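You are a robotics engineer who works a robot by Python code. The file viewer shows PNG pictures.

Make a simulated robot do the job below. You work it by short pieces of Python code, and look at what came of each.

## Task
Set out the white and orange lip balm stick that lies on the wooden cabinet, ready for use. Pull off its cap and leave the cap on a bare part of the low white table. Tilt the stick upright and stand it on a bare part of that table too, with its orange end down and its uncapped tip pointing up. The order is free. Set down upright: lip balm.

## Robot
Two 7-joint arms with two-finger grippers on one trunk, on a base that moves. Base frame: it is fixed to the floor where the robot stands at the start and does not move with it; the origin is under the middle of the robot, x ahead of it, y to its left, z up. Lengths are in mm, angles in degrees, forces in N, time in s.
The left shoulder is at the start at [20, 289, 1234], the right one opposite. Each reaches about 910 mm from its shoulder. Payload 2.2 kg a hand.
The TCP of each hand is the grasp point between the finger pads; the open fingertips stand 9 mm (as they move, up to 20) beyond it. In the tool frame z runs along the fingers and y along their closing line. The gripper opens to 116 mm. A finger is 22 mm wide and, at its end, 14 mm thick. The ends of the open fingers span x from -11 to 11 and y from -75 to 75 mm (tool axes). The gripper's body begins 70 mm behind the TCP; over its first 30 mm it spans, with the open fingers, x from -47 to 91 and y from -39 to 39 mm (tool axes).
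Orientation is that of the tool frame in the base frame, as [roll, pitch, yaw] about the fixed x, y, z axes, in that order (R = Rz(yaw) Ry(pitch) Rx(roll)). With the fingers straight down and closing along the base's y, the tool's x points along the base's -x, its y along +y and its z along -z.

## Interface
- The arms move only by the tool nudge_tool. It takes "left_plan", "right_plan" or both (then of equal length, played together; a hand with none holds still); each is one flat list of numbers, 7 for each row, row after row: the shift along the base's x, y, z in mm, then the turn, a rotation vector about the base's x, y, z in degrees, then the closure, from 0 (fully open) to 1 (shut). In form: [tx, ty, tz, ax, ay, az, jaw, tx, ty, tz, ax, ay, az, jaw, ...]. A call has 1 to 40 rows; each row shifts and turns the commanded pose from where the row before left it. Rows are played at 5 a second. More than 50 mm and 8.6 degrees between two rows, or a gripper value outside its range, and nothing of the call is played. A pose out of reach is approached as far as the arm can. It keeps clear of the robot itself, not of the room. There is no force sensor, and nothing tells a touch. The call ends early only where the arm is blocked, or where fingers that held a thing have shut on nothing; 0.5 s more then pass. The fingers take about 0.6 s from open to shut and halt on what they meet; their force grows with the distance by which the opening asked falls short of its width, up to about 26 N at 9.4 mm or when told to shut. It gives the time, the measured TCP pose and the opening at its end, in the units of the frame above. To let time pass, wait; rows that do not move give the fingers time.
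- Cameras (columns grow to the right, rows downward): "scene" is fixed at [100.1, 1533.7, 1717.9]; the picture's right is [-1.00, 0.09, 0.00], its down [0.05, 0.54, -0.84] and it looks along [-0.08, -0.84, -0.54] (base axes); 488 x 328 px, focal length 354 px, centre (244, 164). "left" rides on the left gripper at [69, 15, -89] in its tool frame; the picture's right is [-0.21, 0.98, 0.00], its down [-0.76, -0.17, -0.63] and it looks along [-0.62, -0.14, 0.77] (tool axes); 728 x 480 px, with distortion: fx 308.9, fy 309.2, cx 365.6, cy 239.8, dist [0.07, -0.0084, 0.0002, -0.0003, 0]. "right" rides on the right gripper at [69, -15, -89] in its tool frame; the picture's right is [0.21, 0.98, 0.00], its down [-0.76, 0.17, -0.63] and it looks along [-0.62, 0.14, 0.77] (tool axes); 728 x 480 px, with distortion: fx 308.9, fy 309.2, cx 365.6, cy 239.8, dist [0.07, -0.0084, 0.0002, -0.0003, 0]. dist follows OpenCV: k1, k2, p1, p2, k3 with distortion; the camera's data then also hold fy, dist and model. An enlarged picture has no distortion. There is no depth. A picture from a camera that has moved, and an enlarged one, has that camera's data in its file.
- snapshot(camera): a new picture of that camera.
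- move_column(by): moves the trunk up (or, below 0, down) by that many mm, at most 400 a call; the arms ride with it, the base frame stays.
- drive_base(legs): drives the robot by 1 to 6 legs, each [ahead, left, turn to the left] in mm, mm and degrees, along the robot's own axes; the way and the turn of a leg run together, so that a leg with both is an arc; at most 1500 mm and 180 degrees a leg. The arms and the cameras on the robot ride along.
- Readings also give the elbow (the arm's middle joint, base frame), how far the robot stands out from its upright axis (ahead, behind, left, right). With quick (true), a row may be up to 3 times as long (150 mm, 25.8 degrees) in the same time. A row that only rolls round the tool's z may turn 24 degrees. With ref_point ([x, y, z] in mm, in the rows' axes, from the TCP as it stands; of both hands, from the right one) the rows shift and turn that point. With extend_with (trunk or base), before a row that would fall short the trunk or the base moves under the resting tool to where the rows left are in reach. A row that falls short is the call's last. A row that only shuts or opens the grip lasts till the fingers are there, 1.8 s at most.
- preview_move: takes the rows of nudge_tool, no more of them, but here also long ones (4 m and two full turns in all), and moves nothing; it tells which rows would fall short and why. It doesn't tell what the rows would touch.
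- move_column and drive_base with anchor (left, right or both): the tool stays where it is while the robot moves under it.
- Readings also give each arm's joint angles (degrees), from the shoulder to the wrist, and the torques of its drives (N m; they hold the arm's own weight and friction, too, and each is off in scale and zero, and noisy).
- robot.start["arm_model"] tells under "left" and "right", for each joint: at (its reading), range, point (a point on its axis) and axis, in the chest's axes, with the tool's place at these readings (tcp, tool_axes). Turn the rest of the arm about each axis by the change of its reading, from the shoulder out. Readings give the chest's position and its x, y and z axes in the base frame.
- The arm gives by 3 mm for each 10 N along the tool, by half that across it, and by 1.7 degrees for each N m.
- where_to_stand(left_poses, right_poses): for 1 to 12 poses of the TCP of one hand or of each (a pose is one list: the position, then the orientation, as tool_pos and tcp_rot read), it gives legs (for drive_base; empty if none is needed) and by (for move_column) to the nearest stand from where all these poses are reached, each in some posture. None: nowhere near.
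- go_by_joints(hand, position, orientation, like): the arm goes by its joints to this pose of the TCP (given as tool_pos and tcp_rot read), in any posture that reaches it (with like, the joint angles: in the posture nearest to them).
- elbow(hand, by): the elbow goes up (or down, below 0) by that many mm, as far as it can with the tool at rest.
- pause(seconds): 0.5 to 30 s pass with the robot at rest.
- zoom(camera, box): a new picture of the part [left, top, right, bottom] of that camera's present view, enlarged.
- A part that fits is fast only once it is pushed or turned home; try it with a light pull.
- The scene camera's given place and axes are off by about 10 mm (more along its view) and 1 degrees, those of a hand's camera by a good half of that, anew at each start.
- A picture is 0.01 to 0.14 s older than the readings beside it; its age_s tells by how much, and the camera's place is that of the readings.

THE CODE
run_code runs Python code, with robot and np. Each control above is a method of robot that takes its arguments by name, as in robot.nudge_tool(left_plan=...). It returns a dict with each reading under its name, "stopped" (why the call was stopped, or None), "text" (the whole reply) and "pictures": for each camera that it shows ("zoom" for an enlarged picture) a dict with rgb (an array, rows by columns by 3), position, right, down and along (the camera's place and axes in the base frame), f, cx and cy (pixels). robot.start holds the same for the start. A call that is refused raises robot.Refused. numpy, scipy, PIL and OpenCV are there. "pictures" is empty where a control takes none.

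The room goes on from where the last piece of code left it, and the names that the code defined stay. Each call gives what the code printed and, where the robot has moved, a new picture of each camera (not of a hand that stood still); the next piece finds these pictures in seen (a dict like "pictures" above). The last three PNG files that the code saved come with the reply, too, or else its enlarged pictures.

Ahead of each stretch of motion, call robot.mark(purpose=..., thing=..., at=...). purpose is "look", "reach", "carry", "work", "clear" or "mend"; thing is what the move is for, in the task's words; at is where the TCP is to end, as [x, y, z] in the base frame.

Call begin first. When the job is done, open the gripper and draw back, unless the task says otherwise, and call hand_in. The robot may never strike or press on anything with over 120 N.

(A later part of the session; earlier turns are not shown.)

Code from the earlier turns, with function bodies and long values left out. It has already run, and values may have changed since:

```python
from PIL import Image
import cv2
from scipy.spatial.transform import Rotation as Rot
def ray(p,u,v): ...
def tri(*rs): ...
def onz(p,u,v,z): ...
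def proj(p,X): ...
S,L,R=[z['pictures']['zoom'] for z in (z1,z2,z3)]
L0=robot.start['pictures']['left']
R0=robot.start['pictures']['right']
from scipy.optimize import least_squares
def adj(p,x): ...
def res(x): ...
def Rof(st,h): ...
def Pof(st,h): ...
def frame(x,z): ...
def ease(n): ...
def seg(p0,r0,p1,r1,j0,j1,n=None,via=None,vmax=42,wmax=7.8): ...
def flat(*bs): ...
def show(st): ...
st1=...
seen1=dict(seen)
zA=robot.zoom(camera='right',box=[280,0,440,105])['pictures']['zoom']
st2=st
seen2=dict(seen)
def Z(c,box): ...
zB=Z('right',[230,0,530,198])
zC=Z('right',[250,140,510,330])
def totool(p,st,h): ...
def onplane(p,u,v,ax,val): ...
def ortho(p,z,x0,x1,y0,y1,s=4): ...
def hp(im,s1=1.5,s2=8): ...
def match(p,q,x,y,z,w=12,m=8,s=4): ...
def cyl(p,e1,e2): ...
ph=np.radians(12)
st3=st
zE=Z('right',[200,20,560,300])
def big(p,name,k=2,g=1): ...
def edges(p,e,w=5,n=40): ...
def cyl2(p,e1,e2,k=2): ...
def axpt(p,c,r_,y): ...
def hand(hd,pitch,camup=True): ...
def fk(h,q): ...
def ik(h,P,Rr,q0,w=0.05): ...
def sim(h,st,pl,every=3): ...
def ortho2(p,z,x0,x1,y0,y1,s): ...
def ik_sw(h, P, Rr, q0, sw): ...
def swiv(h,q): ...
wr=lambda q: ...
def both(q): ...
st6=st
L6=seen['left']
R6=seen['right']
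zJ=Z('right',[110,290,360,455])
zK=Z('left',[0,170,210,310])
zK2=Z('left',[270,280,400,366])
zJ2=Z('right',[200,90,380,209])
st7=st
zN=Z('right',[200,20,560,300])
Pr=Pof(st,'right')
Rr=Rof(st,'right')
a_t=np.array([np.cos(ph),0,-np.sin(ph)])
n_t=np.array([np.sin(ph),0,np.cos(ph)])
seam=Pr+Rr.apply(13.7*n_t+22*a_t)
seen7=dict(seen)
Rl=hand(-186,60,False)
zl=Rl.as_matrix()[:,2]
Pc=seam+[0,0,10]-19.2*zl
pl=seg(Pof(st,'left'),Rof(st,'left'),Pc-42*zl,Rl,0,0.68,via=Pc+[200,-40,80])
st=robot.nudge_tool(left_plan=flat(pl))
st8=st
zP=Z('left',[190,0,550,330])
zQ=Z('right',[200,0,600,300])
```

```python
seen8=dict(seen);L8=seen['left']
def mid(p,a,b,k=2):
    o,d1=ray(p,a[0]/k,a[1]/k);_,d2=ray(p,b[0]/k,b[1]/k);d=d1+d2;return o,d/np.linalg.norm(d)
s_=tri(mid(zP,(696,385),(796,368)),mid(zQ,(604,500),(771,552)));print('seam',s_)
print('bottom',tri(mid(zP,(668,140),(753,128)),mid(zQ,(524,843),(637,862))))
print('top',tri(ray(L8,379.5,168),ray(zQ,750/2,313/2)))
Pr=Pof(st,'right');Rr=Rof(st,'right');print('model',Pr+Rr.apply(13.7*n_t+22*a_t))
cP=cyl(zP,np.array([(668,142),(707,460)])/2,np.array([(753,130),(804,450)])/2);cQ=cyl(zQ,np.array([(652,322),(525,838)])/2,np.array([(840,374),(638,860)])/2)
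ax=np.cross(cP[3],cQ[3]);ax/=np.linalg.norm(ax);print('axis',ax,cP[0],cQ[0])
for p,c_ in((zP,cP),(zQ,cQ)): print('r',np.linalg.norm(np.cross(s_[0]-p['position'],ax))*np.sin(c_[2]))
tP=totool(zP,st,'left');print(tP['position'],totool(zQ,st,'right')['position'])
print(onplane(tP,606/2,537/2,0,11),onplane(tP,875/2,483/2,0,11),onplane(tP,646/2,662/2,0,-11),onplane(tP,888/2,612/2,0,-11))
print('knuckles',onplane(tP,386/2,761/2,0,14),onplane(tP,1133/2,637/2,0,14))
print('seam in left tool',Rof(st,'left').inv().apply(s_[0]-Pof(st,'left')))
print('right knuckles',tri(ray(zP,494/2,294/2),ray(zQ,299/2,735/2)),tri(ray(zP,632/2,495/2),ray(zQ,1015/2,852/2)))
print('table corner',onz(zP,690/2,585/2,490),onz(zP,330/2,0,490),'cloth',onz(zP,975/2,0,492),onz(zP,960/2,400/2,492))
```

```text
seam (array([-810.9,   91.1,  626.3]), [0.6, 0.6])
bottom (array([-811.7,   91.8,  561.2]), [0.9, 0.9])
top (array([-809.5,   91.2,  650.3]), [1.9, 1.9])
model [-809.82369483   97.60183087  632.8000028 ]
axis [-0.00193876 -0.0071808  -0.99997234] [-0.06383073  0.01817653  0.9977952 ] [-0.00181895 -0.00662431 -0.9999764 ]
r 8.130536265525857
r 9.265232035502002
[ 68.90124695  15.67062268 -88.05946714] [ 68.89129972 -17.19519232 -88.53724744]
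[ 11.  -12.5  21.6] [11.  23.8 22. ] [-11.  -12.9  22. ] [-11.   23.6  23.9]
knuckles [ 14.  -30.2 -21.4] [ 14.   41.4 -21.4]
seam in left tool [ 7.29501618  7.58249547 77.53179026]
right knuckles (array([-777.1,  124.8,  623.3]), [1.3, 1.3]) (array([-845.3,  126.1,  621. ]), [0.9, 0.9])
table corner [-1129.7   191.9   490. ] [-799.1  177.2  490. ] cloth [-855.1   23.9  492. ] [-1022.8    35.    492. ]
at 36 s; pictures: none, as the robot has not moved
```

```python
NOM={'left':(np.array([69,15,-89.]),np.array([[-0.2137,0.977,0],[-0.7565,-0.1655,-0.6327],[-0.618,-0.135,0.7744]])),
     'right':(np.array([69,-15,-89.]),np.array([[0.2137,0.977,0],[-0.7565,0.1655,-0.6327],[-0.618,0.135,0.7744]]))}
NOM={h:(p,Rot.from_matrix(M.T)) for h,(p,M) in NOM.items()}
POSE={};OBS=[];FOBS=[]
def pose(key,h,s,p):
    Rc=Rot.from_matrix(np.c_[p['right'],p['down'],p['along']])*NOM[h][1].inv();Rm=Rot.concatenate([Rc,Rof(s,h)]).mean()
    POSE[(key,h)]=((Pof(s,h)+p['position']-Rm.apply(NOM[h][0]))/2,Rm)
def cam_dir(p,uv,k=1):
    d=ray(p,uv[0]/k,uv[1]/k)[1];return np.linalg.solve(np.c_[p['right'],p['down'],p['along']],d)
def ob(key,h,p,name,uv,k=1,px=1.0): OBS.append((key,h,name,cam_dir(p,uv,k),max(px/p['f'],0.0008)))
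def fob(key,h,p,owner,kind,side,w,uv,k=1,px=1.0): FOBS.append((key,h,owner,kind,side,w,cam_dir(p,uv,k),px/p['f']))
pose(0,'left',robot.start,L0);pose(0,'right',robot.start,R0);pose(1,'right',st1,zA);pose(2,'right',st2,zB);pose(3,'right',st3,zE);pose(1,'left',st1,seen1['left']);pose(2,'left',st2,seen2['left'])
pose(6,'left',st6,L6);pose(6,'right',st6,R6);pose(7,'right',st7,zN);pose(8,'right',st8,zQ);pose(8,'left',st8,zP)
n=0
for (k1,h1,p),(k2,h2,q),pts in [((1,'right',zA),(2,'right',zC),[(645,12),(645,35),(645,50)]),((0,'right',R),(2,'right',zB),[(690,-60)]),((0,'left',L),(0,'right',R),[(680,-70),(680,-90),(700,-130)])]:
    for x,y in pts:
        u,v,mx=match(p,q,x,y,657,w=10,m=6);ob(k1,h1,p,'cab%d'%n,u,px=1.5);ob(k2,h2,q,'cab%d'%n,v,px=1.5);n+=1
for nm,u,v in [('cabA',(466,672),(464,787)),('cabB',(367,610),(344,707))][:0]: pass
ob(2,'right',zB,'B',(693,441),2);ob(3,'right',zE,'B',(696,559),2);ob(2,'right',zB,'p',(700,603),2);ob(3,'right',zE,'p',(699,684),2)
ob(0,'left',L0,'usb2',(230,127),px=1.5);ob(0,'right',R0,'usb2',(555,172),px=1.5);ob(2,'right',zB,'usb2',(1036,486),2,3);ob(1,'left',seen1['left'],'usb2',(117,150),px=1.5);ob(2,'left',seen2['left'],'usb2',(32,202),px=1.5);ob(1,'right',seen1['right'],'usb2',(439,35),px=1.5)
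ob(6,'right',zJ,'paper1',(121,371),2,1.5);ob(6,'left',zK,'paper1',(115,112),2);ob(7,'right',seen7['right'],'paper1',(36,280),px=1.5)
ob(6,'right',zJ,'paper2',(81,781),2,1.5);ob(7,'right',seen7['right'],'paper2',(6,387),px=1.5)
ob(6,'right',zJ,'cloth1',(1270,163),2,1.5);ob(6,'left',zK,'cloth1',(338,839),2,1.5)
ob(6,'right',zJ2,'tab1',(922-728,126),px=2);ob(6,'left',zK2,'tab1',(349,289),px=3);ob(7,'right',zN,'tab1',(247,46),2,1.5);ob(8,'right',zQ,'tab1',(217,100),2,1.5)
ob(6,'right',zJ2,'cloth2',(1364-728,249),px=1.5);ob(7,'right',zN,'cloth2',(713,179),2);ob(8,'right',zQ,'cloth2',(653,224),2)
ob(6,'right',R6,'tab2',(519,182));ob(7,'right',zN,'tab2',(1368,332),2,1.5);ob(8,'right',zQ,'tab2',(1270,367),2,1.5)
def obm(key,h,p,name,a_,b_,k=2,px=1.5):
    d=cam_dir(p,a_,k)+cam_dir(p,b_,k);OBS.append((key,h,name,d/np.linalg.norm(d),px/p['f']))
obm(8,'left',zP,'seam',(696,385),(796,368),px=2.5);obm(8,'right',zQ,'seam',(604,500),(771,552),px=2.5)
obm(8,'left',zP,'bottom',(668,140),(753,128),px=2.5);obm(8,'right',zQ,'bottom',(524,843),(637,862),px=2.5)
for key,h,p,ow,w,k,um,up in [(0,'right',R0,'right',114.3,1,(108,249),None),(2,'right',seen2['right'],'right',44.9,1,(231,230),(514,277)),(3,'right',zE,'right',37.6,2,(246,716),(1174,864)),(8,'right',zQ,'right',16,2,(299,735),(1015,852)),
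   (6,'left',L6,'left',114.2,1,(160,309),(643,238)),(8,'left',zP,'left',35.5,2,(386,761),(1133,637)),(8,'left',zP,'right',16,2,(494,294),(632,495))]:
    fob(key,h,p,ow,'kn',-1,w,um,k,1.5)
    if up: fob(key,h,p,ow,'kn',1,w,up,k,1.5)
for key,h,p,w,pts in [(8,'left',zP,35.5,[(606,537),(875,483),(646,662),(888,612)]),(3,'right',zE,37.6,[(544,520),(886,583),None,(831,725)]),(2,'right',zC,44.9,[(408,165),(998,275),(382,392),(915,487)])]:
    for uv,kind,side in zip(pts,('t+','t+','t-','t-'),(-1,1,-1,1)):
        if uv: fob(key,h,p,h,kind,side,w,uv,2,3)
def fpt(g,kind,side,w):
    t=(w-40)/50
    if kind=='kn': return np.array([g[0],side*(g[1]+g[2]*t+g[3]*t*t),g[4]+g[5]*t+g[6]*t*t])
    return np.array([g[7] if kind=='t+' else -g[7],side*(g[8]+g[9]*t),g[10]-(w-40)**2/600])
def BA():
    global CAL,PTS,PS,G
    keys=list(POSE);names=sorted({o[2] for o in OBS})
    def cams(x):
        cal={h:(NOM[h][0]+x[6*i:6*i+3],(NOM[h][1]*Rot.from_rotvec(np.radians(x[6*i+3:6*i+6]))).as_matrix()) for i,h in enumerate(('left','right'))}
        ps={k:(POSE[k][0]+x[25+6*i:28+6*i],(Rot.from_rotvec(np.radians(x[28+6*i:31+6*i]))*POSE[k][1]).as_matrix()) for i,k in enumerate(keys)}
        return cal,ps,{k:(ps[k][0]+ps[k][1]@cal[k[1]][0],ps[k][1]@cal[k[1]][1]) for k in keys}
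    n0=25+6*len(keys);x0=np.zeros(n0+3*len(names));x0[12:23]=[14,37,15,0,-23,-5,-2,11,20,29,20];x0[23:25]=[658,490]
    _,_,cm=cams(x0)
    for i,nm in enumerate(names): x0[n0+3*i:n0+3*i+3]=tri(*[(cm[(k,h)][0],cm[(k,h)][1]@d) for k,h,n_,d,s in OBS if n_==nm])[0]
    def f(x):
        cal,ps,cm=cams(x);P=dict(zip(names,x[n0:].reshape(-1,3)));r=[]
        def e(c,X,d,s): v=c[1].T@(X-c[0]);return (v/np.linalg.norm(v)-d/np.linalg.norm(d))/s
        for k,h,nm,d,s in OBS: r.append(e(cm[(k,h)],P[nm],d,s))
        for k,h,ow,kind,side,w,d,s in FOBS: r.append(e(cm[(k,h)],ps[(k,ow)][0]+ps[(k,ow)][1]@fpt(x[12:23],kind,side,w),d,s))
        r.append(x[:12]/np.tile([3.5,3.5,3.5,.4,.4,.4],2));r.append(x[25:n0]/np.tile([.7,.7,.7,.1,.1,.1],len(keys)))
        r.append([(x[19]-10.7)/0.4,(x[22]-19.7)/0.6]);r.append([(P[n_][2]-x[23])/0.2 for n_ in names if n_.startswith('cab')]);r.append([(P[n_][2]-x[24])/0.7 for n_ in names if n_.startswith('tab')])
        r.append([(P[n_][2]-x[24]-3)/2 for n_ in names if n_.startswith('cloth')])
        return np.concatenate(r)
    s=least_squares(f,x0,loss='soft_l1',f_scale=2,x_scale='jac',max_nfev=40);x=s.x;sd=np.sqrt(np.diag(np.linalg.pinv(s.jac.T@s.jac)))
    CAL,PS,_=cams(x);PTS=dict(zip(names,x[n0:].reshape(-1,3)));G=x[12:23]
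    print('mount',x[:12].round(2),'\nsd',sd[:12].round(2),'\nfinger',G.round(1),'\nheights',x[23:25].round(1),sd[23:25].round(1))
    rr=np.linalg.norm(s.fun[:3*(len(OBS)+len(FOBS))].reshape(-1,3),axis=1)
    print('large',[(o[:3],round(v,1)) for o,v in zip(OBS+FOBS,rr) if v>2.2])
    print({k:v.round(1).tolist() for k,v in PTS.items() if not k.startswith('cab')})
BA()
print(PS[(8,'left')][0],PS[(8,'right')][0])
for k,c_ in(((8,'left'),cP),((8,'right'),cQ)): print('r',np.linalg.norm((PTS['seam']-PS[k][0]-PS[k][1]@CAL[k[1]][0])[:2])*np.sin(c_[2]))
```

```text
mount [ 0.23 -4.18 -2.48 -0.   -0.35 -0.11 -1.39 -1.21  1.83  0.06 -0.29  0.14] 
sd [0.89 0.4  1.29 0.17 0.16 0.14 0.8  0.34 1.21 0.13 0.15 0.13] 
finger [ 12.   38.7  14.8   0.1 -22.5  -4.1  -3.   10.6  20.6  25.4  19.5] 
heights [658.  499.5] [1.5 1.9]
large []
{'B': [642.1, -105.9, 677.0], 'bottom': [-808.6, 96.4, 566.5], 'cloth1': [-813.4, 32.5, 503.2], 'cloth2': [-830.9, -271.4, 503.1], 'p': [636.8, -85.8, 674.9], 'paper1': [-642.3, 88.7, 505.9], 'paper2': [-660.2, 141.9, 502.5], 'seam': [-808.8, 96.1, 629.2], 'tab1': [-640.7, -303.0, 499.3], 'tab2': [-1135.9, -279.7, 499.5], 'usb2': [504.3, 88.8, 362.5]}
[-778.32663959   95.32535809  697.08408958] [-808.32570993  111.28269639  610.18186487]
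r 8.127381300235243
r 8.69397215170903
at 36 s; pictures: none, as the robot has not moved
```

```python
Pc=PTS['seam']+[0,0,11]-19.2*zl
dP=Pc-PS[(8,'left')][0];print(dP)
robot.mark(purpose='reach',thing='cap',at=[float(v) for v in Pc])
pl=seg([0,0,0],Rl,dP,Rl,0.68,0.72,n=4)
st=robot.nudge_tool(left_plan=flat(pl));show(st);st9=st
zR=Z('left',[220,70,550,310]);zS=Z('right',[210,0,570,300])
big(zR,'a.png');big(zS,'b.png')
```

```text
[-20.95275705  -0.20505173 -40.28633229]
stopped None
t 37.2
left_tool_pos [-798.0, 93.9, 656.4]
left_tcp_rot [179.9, 29.9, -5.9]
left_width 31.4
left_joint angles [109.4, 0.2, 55.6, 90.1, 95.2, 30.2, -149.5]
left_joint torques [16.93, 2.26, 7.96, -3.38, -0.23, -0.8, 0.07]
left_elbow [-416.5, -3.2, 1007.8]
right_tool_pos [-809.7, 111.3, 610.7]
right_tcp_rot [-179.9, -78.0, -91.0]
right_width 16.0
right_joint angles [88.7, 37.5, 44.9, 119.3, -39.3, 56.9, 127.8]
right_joint torques [16.47, 0.78, 7.67, 2.58, -0.87, 0.83, -0.03]
right_elbow [-998.9, 481.6, 875.9]
left joints allow a turn about the tool's z of [20.0, -360.0]
trunk travel left (down, up) [-47.0, 443.0]
robot x, y, heading [-408.2, 449.9, -126.0]
stands out [553.0, 294.0, 357.0, 575.0]
chest position [-414.4, 448.5, 902.4]
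at 37 s; pictures: scene, left, a.png, b.png
```

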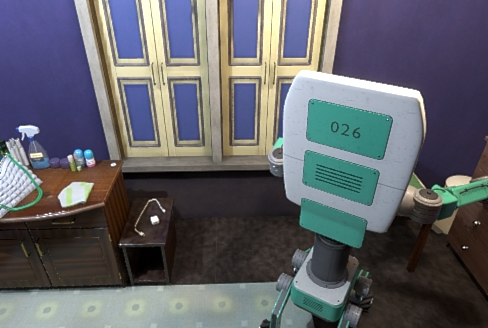

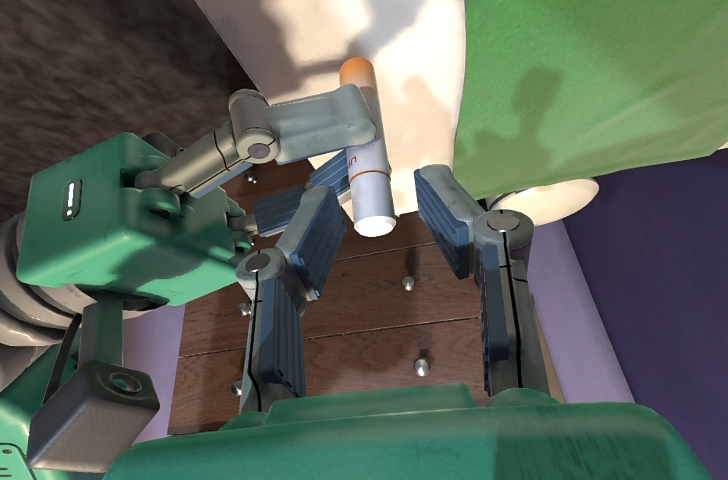

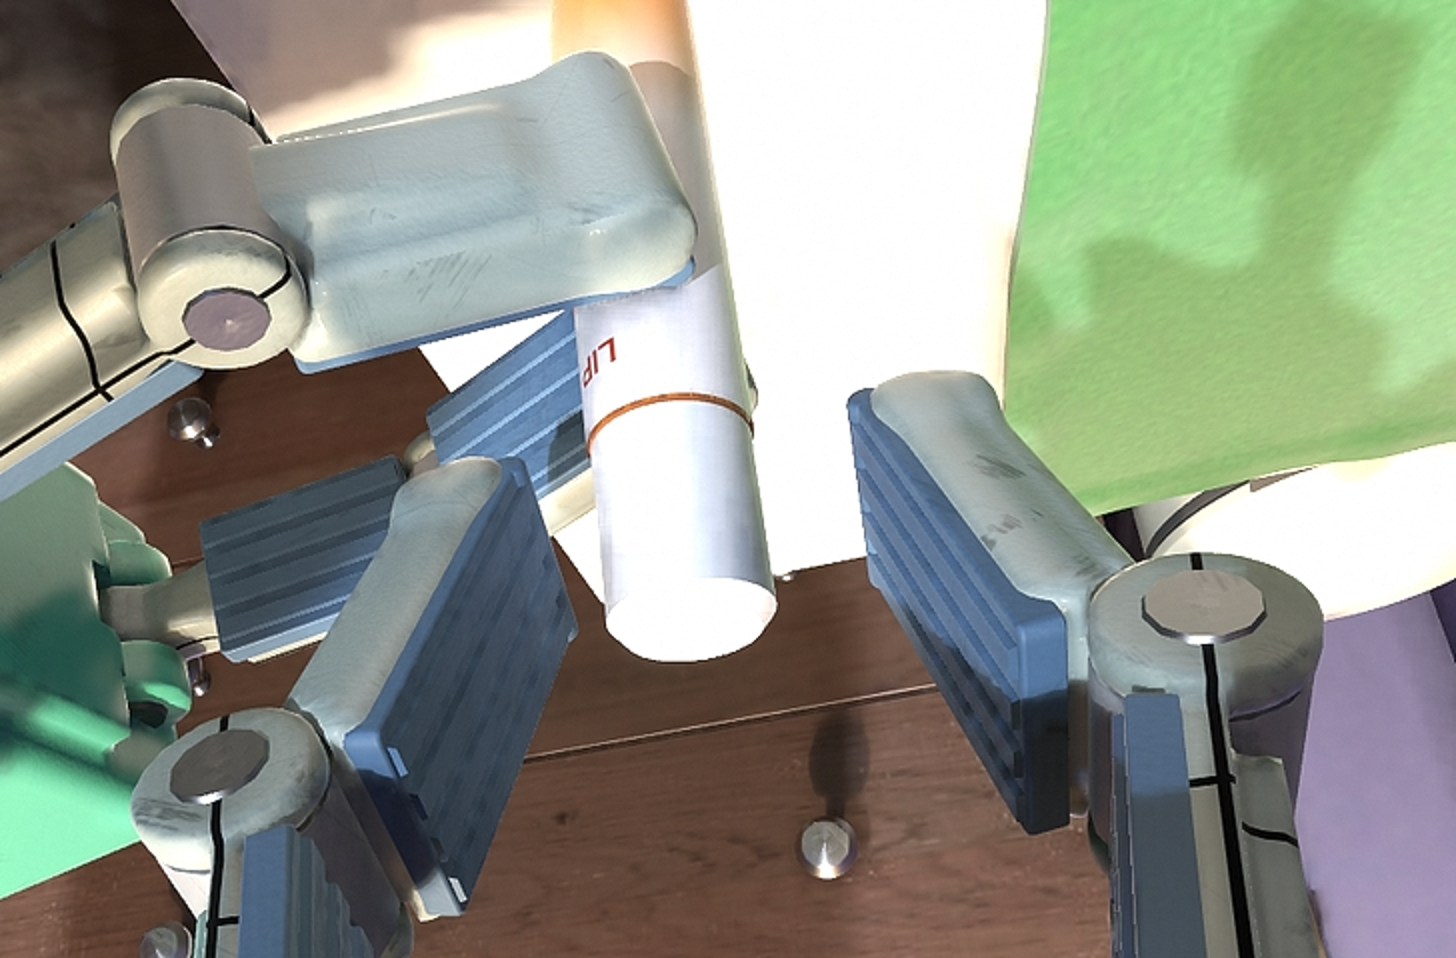

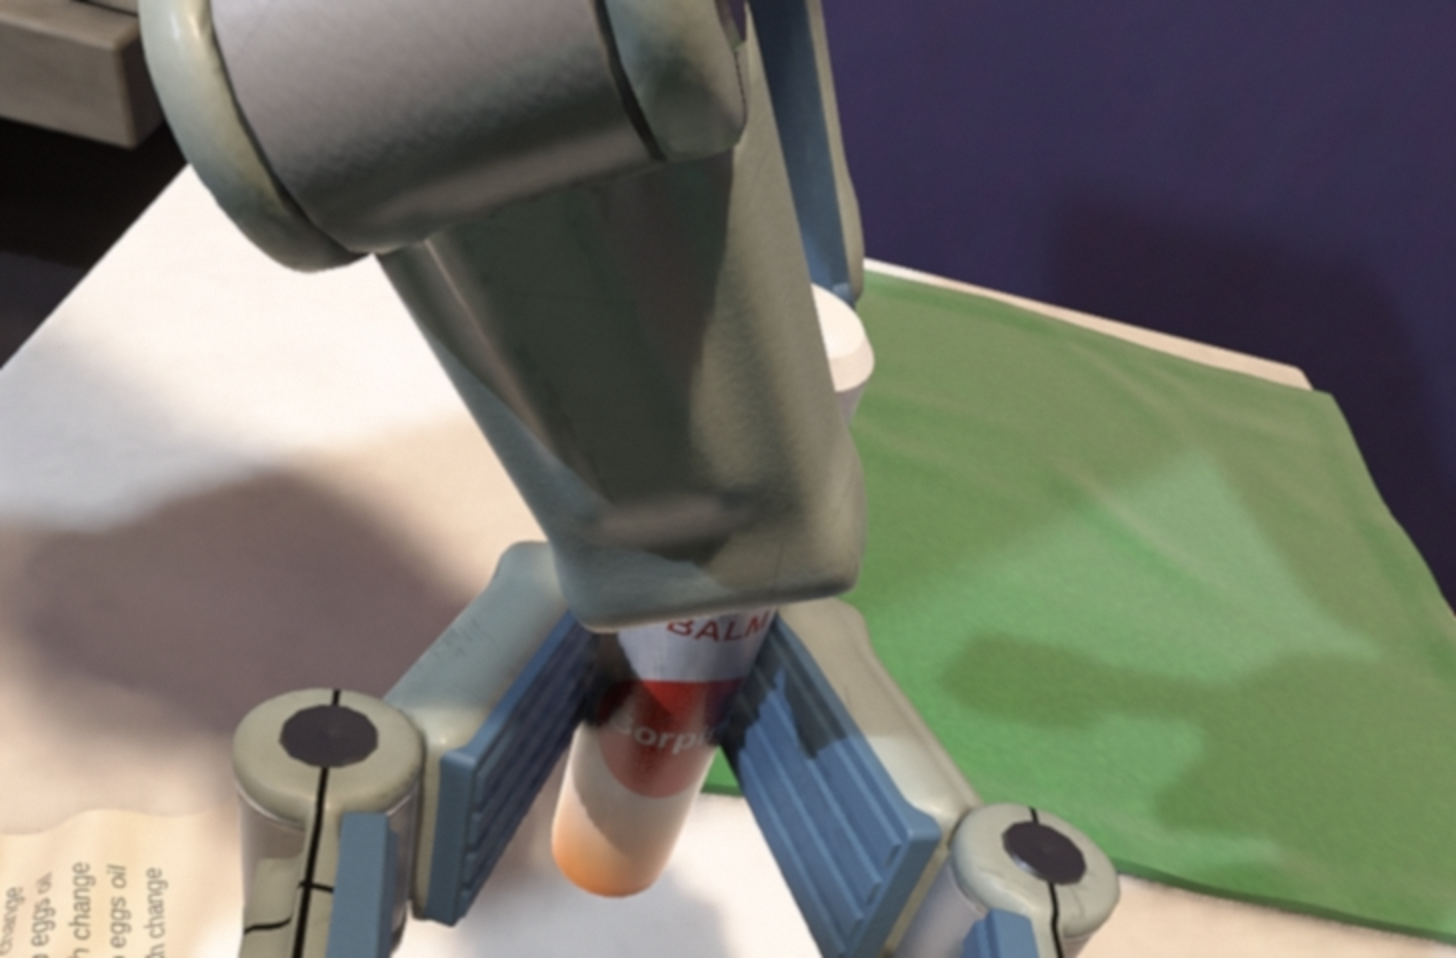

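```python
seen9=dict(seen);L9=seen['left']
pose(9,'left',st9,zR)
obm(9,'left',zR,'seam',(588,454),(754,432),px=2.5);obm(9,'left',L9,'bottom',(339.5,74),(373,70),k=1,px=1.5)
fob(9,'left',zR,'left','kn',-1,31.4,(217,763),2,1.5);fob(9,'left',zR,'left','kn',1,31.4,(1203,604),2,1.5)
for uv,kind,side in zip([(522,462),(849,400),(578,630),(869,580)],('t+','t+','t-','t-'),(-1,1,-1,1)): fob(9,'left',zR,'left',kind,side,31.4,uv,2,3)
ob(9,'left',zR,'rkn',(227,318),2);ob(8,'left',zP,'rkn',(494,294),2);ob(8,'right',zQ,'rkn',(299,735),2)
ob(9,'left',zR,'knob',(827,847),2,1.5);ob(8,'left',zP,'knob',(841,768),2,1.5)
del OBS[-2:]
BA()
def ccam(p,key,h):
    P_,Rm=PS[(key,h)] if (key,h) in PS else (POSE[(key,h)][0],POSE[(key,h)][1].as_matrix())
    q=dict(p);M=Rm@CAL[h][1];q['right'],q['down'],q['along']=M.T;q['position']=P_+Rm@CAL[h][0];return q
P_,Rm=PS[(9,'left')];print('left',P_,'tip centre',P_+Rm@[0,0,19.2],'seam in tool',Rm.T@(PTS['seam']-P_))
cR9=cyl(ccam(zR,9,'left'),np.array([(590,470),(606,615)])/2,np.array([(755,450),(774,590)])/2);print('cap r',np.linalg.norm((PTS['seam']-ccam(zR,9,'left')['position'])[:2])*np.sin(cR9[2]))
cR9=cyl(ccam(zR,9,'left'),np.array([(552,30),(586,440)])/2,np.array([(688,10),(750,410)])/2);print('body r',np.linalg.norm((PTS['seam']-ccam(zR,9,'left')['position'])[:2])*np.sin(cR9[2]))
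print('right lens in left view',proj(ccam(L9,9,'left'),ccam(zQ,8,'right')['position']))
q=ccam(zS,8,'right');im=cv2.resize(zS['rgb'],None,fx=2,fy=2)
for x in(-11,11):
    for y in(-29,-16,16):
        u=proj(q,P_+Rm@[x,y,19.3])*2;cv2.circle(im,(int(u[0]),int(u[1])),5,(255,0,0),-1)
Image.fromarray(im).save('a.png')
```

```text
mount [-0.06 -4.12 -2.33  0.06 -0.39 -0.18 -1.45 -1.24  1.93  0.03 -0.27  0.12] 
sd [0.84 0.35 1.25 0.16 0.15 0.12 0.78 0.32 1.19 0.13 0.15 0.13] 
finger [ 12.   38.7  14.7   0.1 -22.4  -4.1  -3.   10.7  20.6  25.4  19.4] 
heights [658.1 499.1] [1.5 1.9]
large []
{'B': [642.1, -105.4, 676.5], 'bottom': [-808.4, 96.7, 566.4], 'cloth1': [-813.5, 32.5, 503.2], 'cloth2': [-831.0, -271.6, 502.7], 'p': [636.7, -85.4, 674.5], 'paper1': [-642.6, 88.8, 506.0], 'paper2': [-660.4, 141.9, 502.5], 'rkn': [-776.2, 129.0, 626.0], 'seam': [-808.6, 96.7, 629.4], 'tab1': [-640.7, -303.0, 498.9], 'tab2': [-1136.3, -280.1, 499.1], 'usb2': [504.2, 88.7, 362.9]}
left [-799.41112659   93.7693436   656.13805367] tip centre [-808.93500116   94.71731987  639.49362054] seam in tool [ 5.1504946  -2.04979344 27.86997484]
cap r 8.001792595168244
body r 9.37141741228366
right lens in left view [144.92794478 370.66751545]
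at 37 s; pictures: a.png
```

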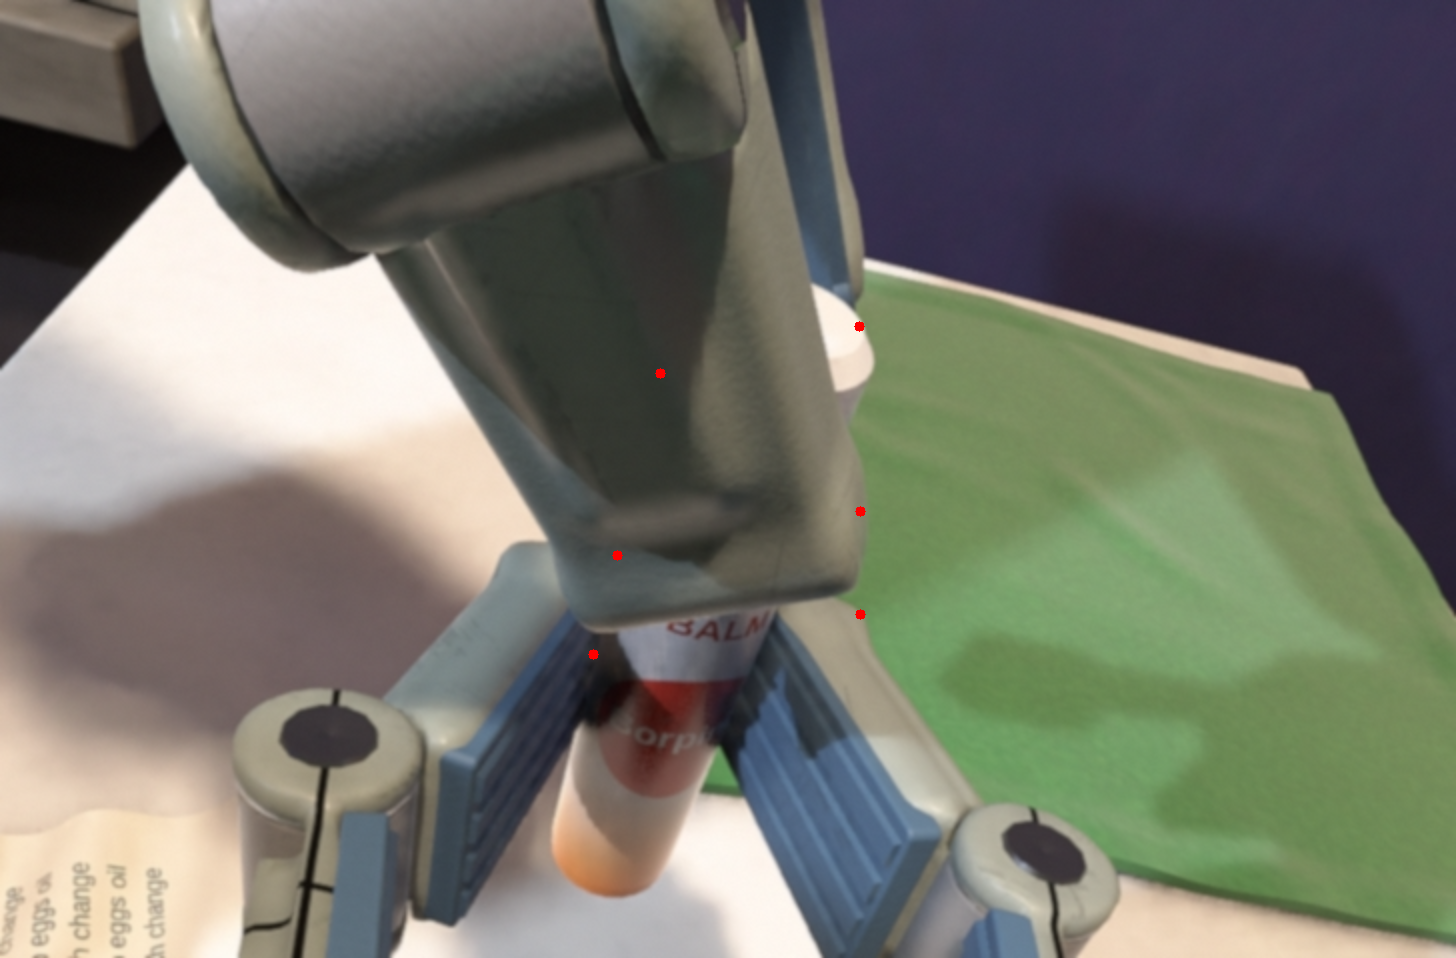

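```python
robot.mark(purpose='reach',thing='cap',at=[-799,96,656])
pl=[[0.2,2.0,-0.3,0,0,0,0.76],[0,0,0,0,0,0,0.84],[0,0,0,0,0,0,1.0]]
st=robot.nudge_tool(left_plan=flat(pl));show(st);st10=st
zT=Z('left',[220,40,550,310]);big(zT,'a.png')
```

```text
stopped None
t 38.3
left_tool_pos [-797.7, 96.6, 656.1]
left_tcp_rot [180.0, 29.9, -5.8]
left_width 16.7
left_joint angles [109.5, 0.1, 55.5, 90.5, 94.9, 30.0, -148.8]
left_joint torques [16.64, 2.99, 8.42, -4.5, -0.26, -0.75, 0.06]
left_elbow [-414.9, -1.8, 1006.7]
right_tool_pos [-809.8, 111.3, 611.0]
right_tcp_rot [179.9, -78.0, -91.0]
right_width 16.0
right_joint angles [88.7, 37.5, 44.9, 119.3, -39.3, 57.0, 127.8]
right_joint torques [15.98, 0.67, 7.79, 2.43, -0.7, 0.57, -0.02]
right_elbow [-998.9, 481.6, 875.9]
left joints allow a turn about the tool's z of [20.0, -360.0]
trunk travel left (down, up) [-47.0, 443.0]
robot x, y, heading [-408.2, 449.9, -126.0]
stands out [547.0, 294.0, 357.0, 575.0]
chest position [-414.4, 448.6, 902.4]
at 38 s; pictures: scene, left, a.png
```

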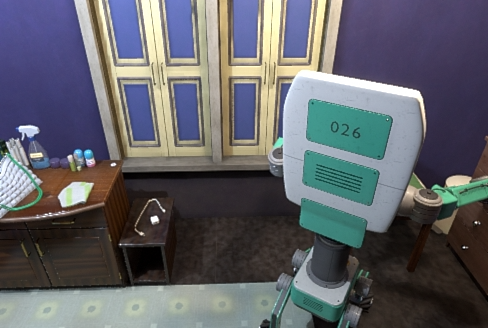

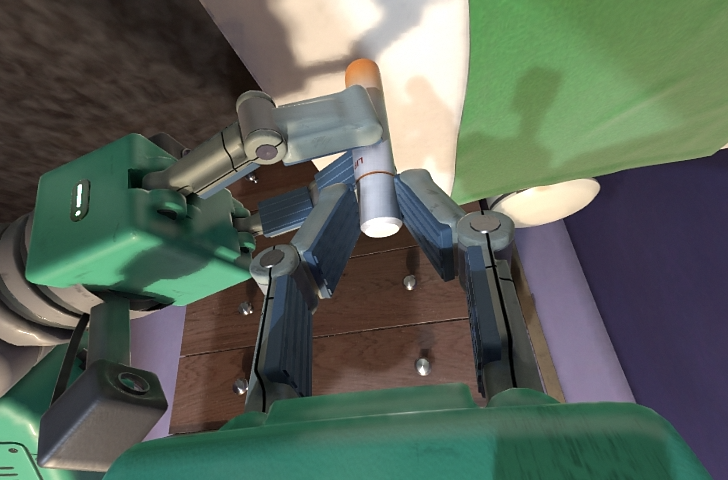

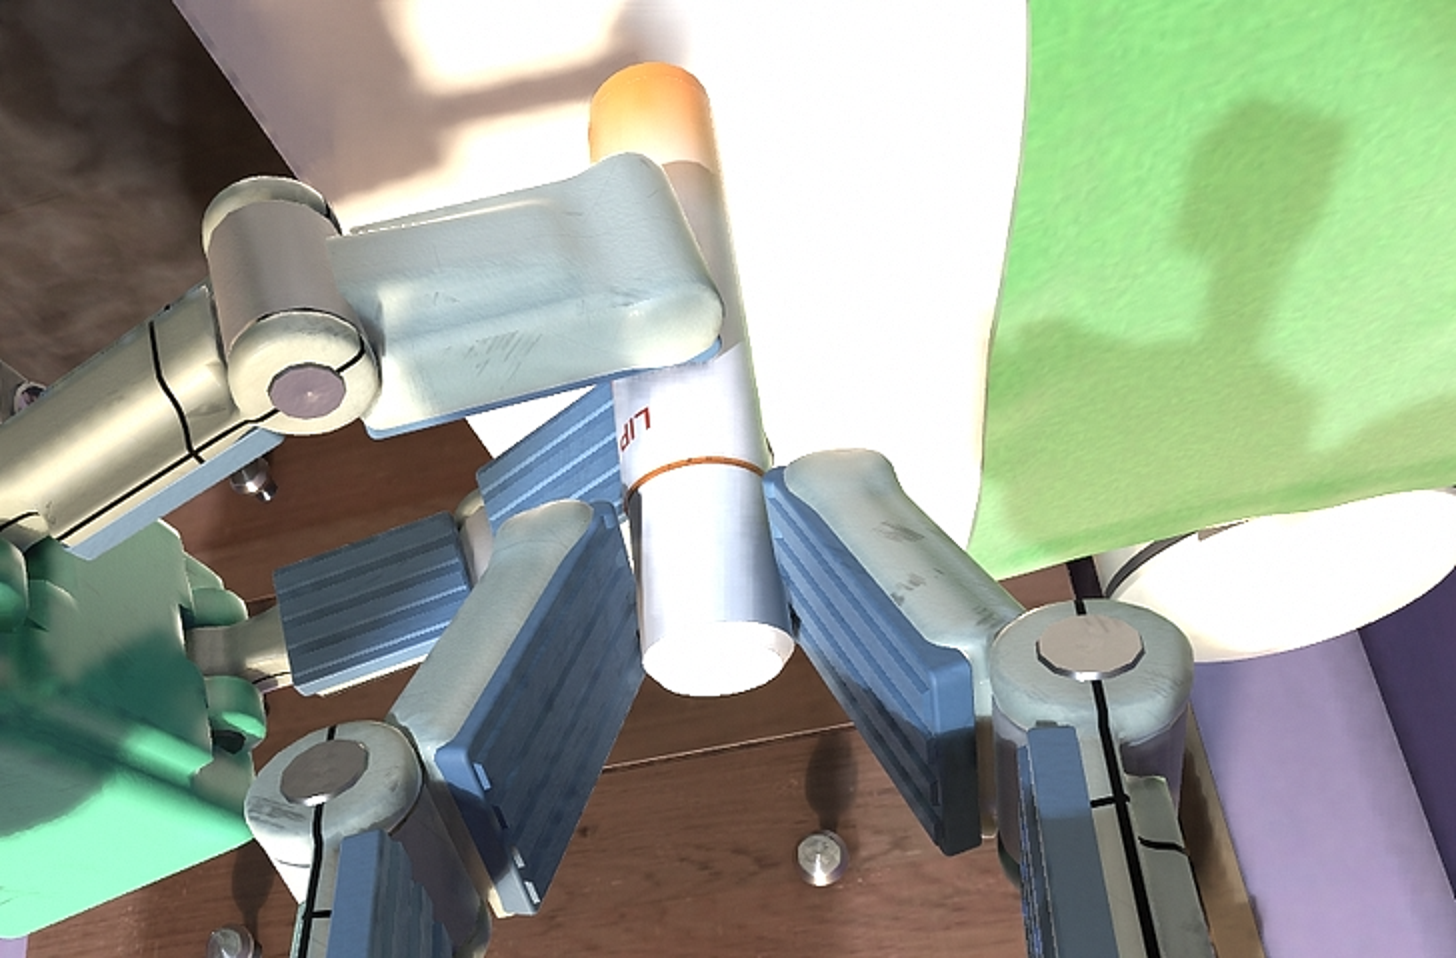

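```python
robot.mark(purpose='work',thing='cap',at=[-798,96,692])
pl=[[0,0,d,0,0,0,1.0] for d in (1.5,2.5,3,3,3,3)]
st=robot.nudge_tool(left_plan=flat(pl));show(st);st11=st
zU=Z('left',[220,40,550,310]);big(zU,'a.png');zV=Z('right',[200,20,560,300]);big(zV,'b.png')
```

```text
stopped None
t 39.8
left_tool_pos [-796.7, 96.1, 671.9]
left_tcp_rot [180.0, 30.0, -5.8]
left_width 16.7
left_joint angles [110.7, 0.9, 56.9, 91.2, 96.3, 31.4, -149.9]
left_joint torques [16.16, 2.09, 8.5, -4.29, -0.14, -0.62, -0.05]
left_elbow [-406.1, -5.7, 1017.3]
right_tool_pos [-809.7, 111.3, 610.7]
right_tcp_rot [-179.9, -78.0, -91.1]
right_width 16.0
right_joint angles [88.7, 37.5, 44.9, 119.3, -39.3, 56.9, 127.8]
right_joint torques [16.67, 0.74, 7.83, 2.49, -0.79, 0.85, -0.04]
right_elbow [-998.9, 481.6, 875.9]
left joints allow a turn about the tool's z of [20.0, -360.0]
trunk travel left (down, up) [-47.0, 443.0]
robot x, y, heading [-408.2, 449.9, -126.0]
stands out [546.0, 294.0, 357.0, 575.0]
chest position [-414.4, 448.6, 902.4]
at 40 s; pictures: scene, left, a.png, b.png
```

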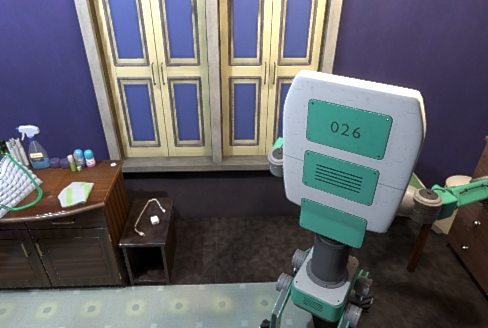

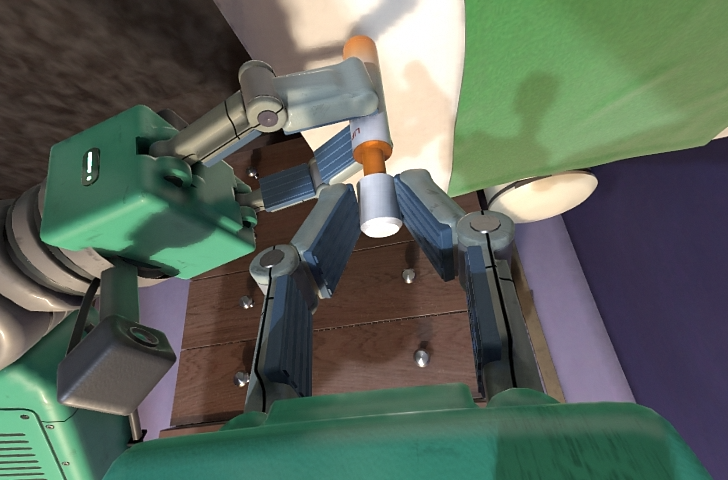

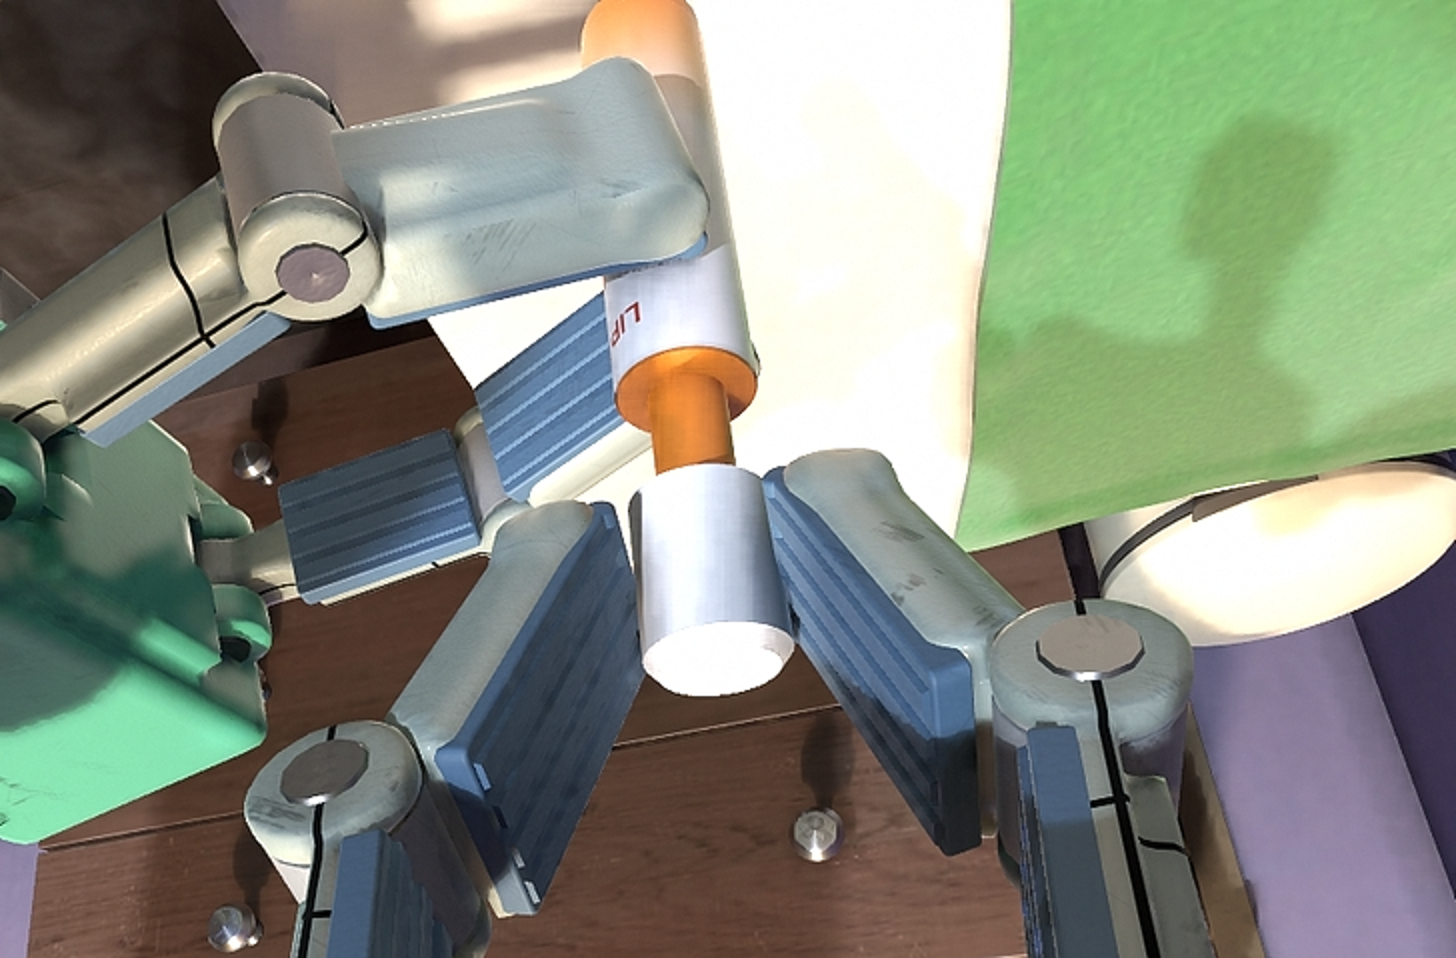

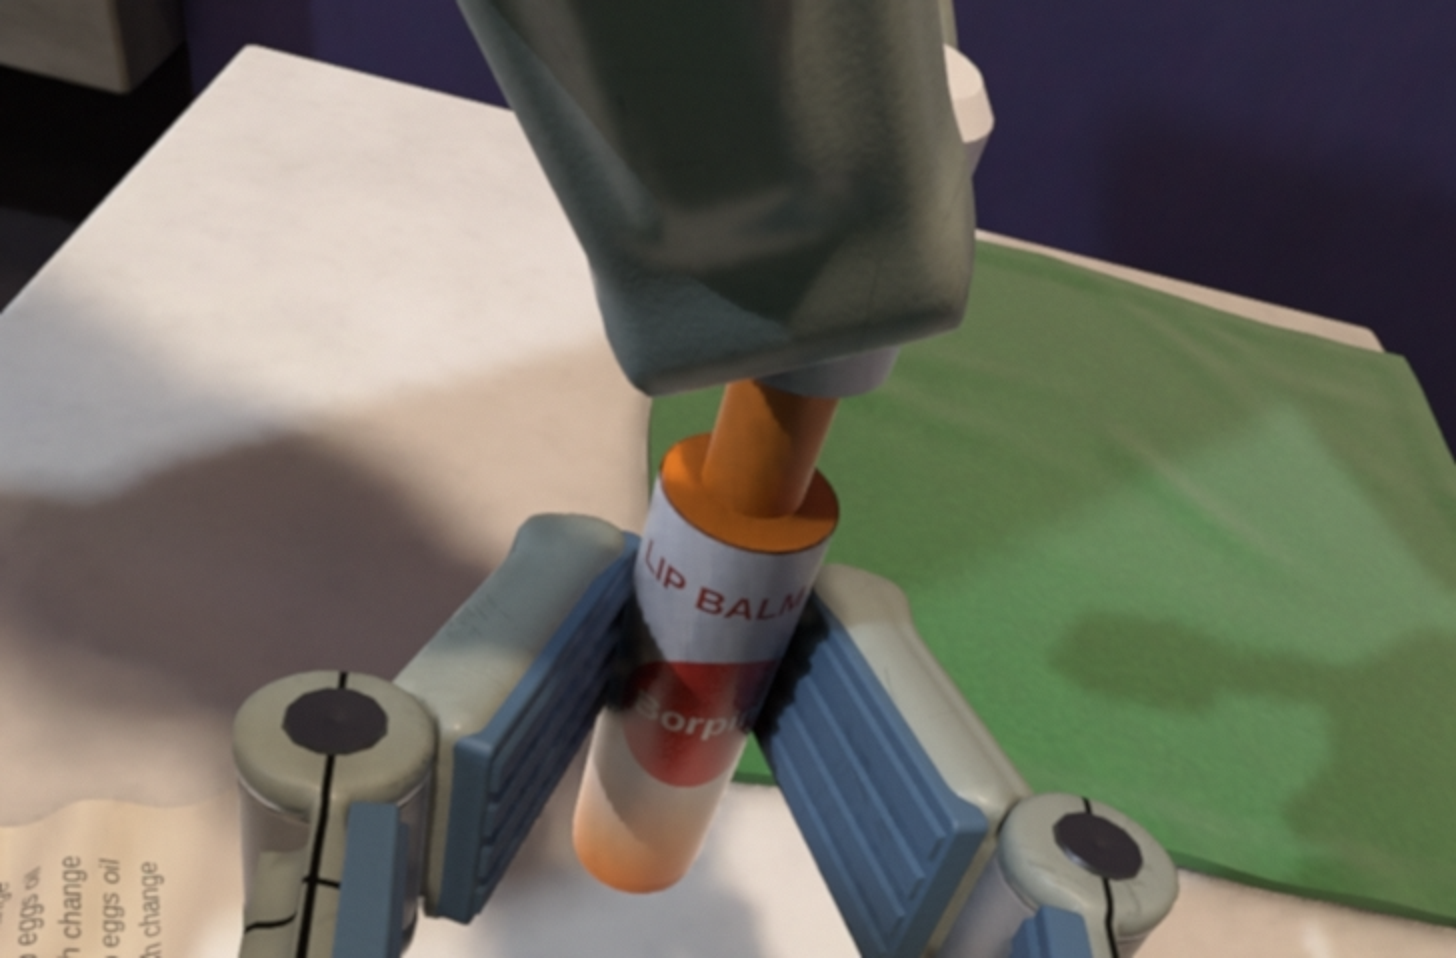

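```python
robot.mark(purpose='carry',thing='cap',at=[-711,-46,526])
up=np.array([[-0.3,0,d,0,0,0,1.0] for d in (4,7,8)]);hold=np.array([[0,0,0,0,0,0,1.0]]*3)
p0=Pof(st,'left')+up[:,:3].sum(0)
plL=seg(p0,Rl,[-711,-46,552],Rl,1,1,via=[-735,-10,720],n=11)
plR=seg(Pof(st,'right'),Rr,[-880,121,571],Rr,1,1,n=11)
pv=robot.preview_move(left_plan=flat(up,plL,[[0,0,-35,0,0,0,1]]),right_plan=flat(hold,plR,[[0,0,-35,0,0,0,1]]))['text'];print(pv)
if 'every row' in pv:
    st=robot.nudge_tool(left_plan=flat(up,plL),right_plan=flat(hold,plR));show(st);st12=st
    zW=Z('left',[60,40,460,304]);big(zW,'a.png');zX=Z('right',[100,20,500,300]);big(zX,'b.png')
    zY=Z('scene',[360,170,442,225]);big(zY,'c.png')
```

```text
left hand would fall short: row 15 (row 15: joint 7 at its end (1 is at the shoulder); short by 3.0 mm and 0.0 degrees; another posture of the arm reaches the last pose; with extend_with the robot looks for a place from which the rows are in reach)
at 40 s; pictures: scene
```

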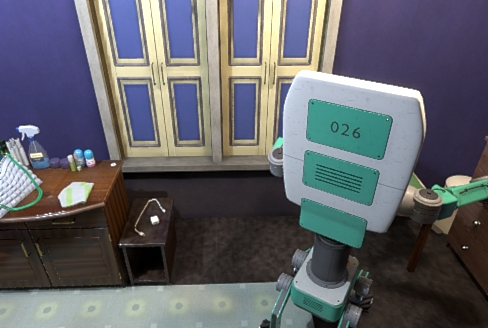

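```python
Rl2=hand(-164,60,False)
plL=seg(p0,Rl,[-711,-40,552],Rl2,1,1,via=[-735,-10,720],n=11)
pv=robot.preview_move(left_plan=flat(up,plL,[[0,0,-35,0,0,0,1]]),right_plan=flat(hold,plR,[[0,0,-35,0,0,0,1]]))['text'];print(pv)
if 'every row' in pv:
    robot.mark(purpose='carry',thing='cap',at=[-711,-40,526])
    st=robot.nudge_tool(left_plan=flat(up,plL),right_plan=flat(hold,plR));show(st);st12=st
    zW=Z('left',[60,40,460,304]);big(zW,'a.png');zX=Z('right',[100,20,500,300]);big(zX,'b.png')
    zY=Z('scene',[360,170,442,225]);big(zY,'c.png')
```

```text
every row is in reach
stopped None
t 43.9
left_tool_pos [-713.2, -39.3, 552.6]
left_tcp_rot [179.9, 29.9, 15.9]
left_width 16.7
left_joint angles [103.1, 9.9, 42.9, 92.1, 66.4, 25.1, -114.8]
left_joint torques [17.38, 0.52, 7.26, -2.84, -0.21, -0.35, -0.02]
left_elbow [-367.5, -48.4, 962.0]
right_tool_pos [-877.5, 117.9, 570.5]
right_tcp_rot [-179.8, -78.0, -91.1]
right_width 16.0
right_joint angles [85.8, 42.7, 43.7, 109.4, -52.2, 49.1, 139.0]
right_joint torques [16.78, 0.66, 8.09, 1.83, -0.53, 1.01, -0.06]
right_elbow [-1005.6, 513.4, 857.2]
left joints allow a turn about the tool's z of [220.0, -350.0]
right joints allow a turn about the tool's z of [160.0, -360.0]
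trunk travel left (down, up) [-47.0, 443.0]
robot x, y, heading [-408.2, 449.9, -126.0]
stands out [603.0, 294.0, 404.0, 604.0]
chest position [-413.1, 448.3, 902.5]
at 44 s; pictures: scene, right, left, a.png, b.png, c.png
```

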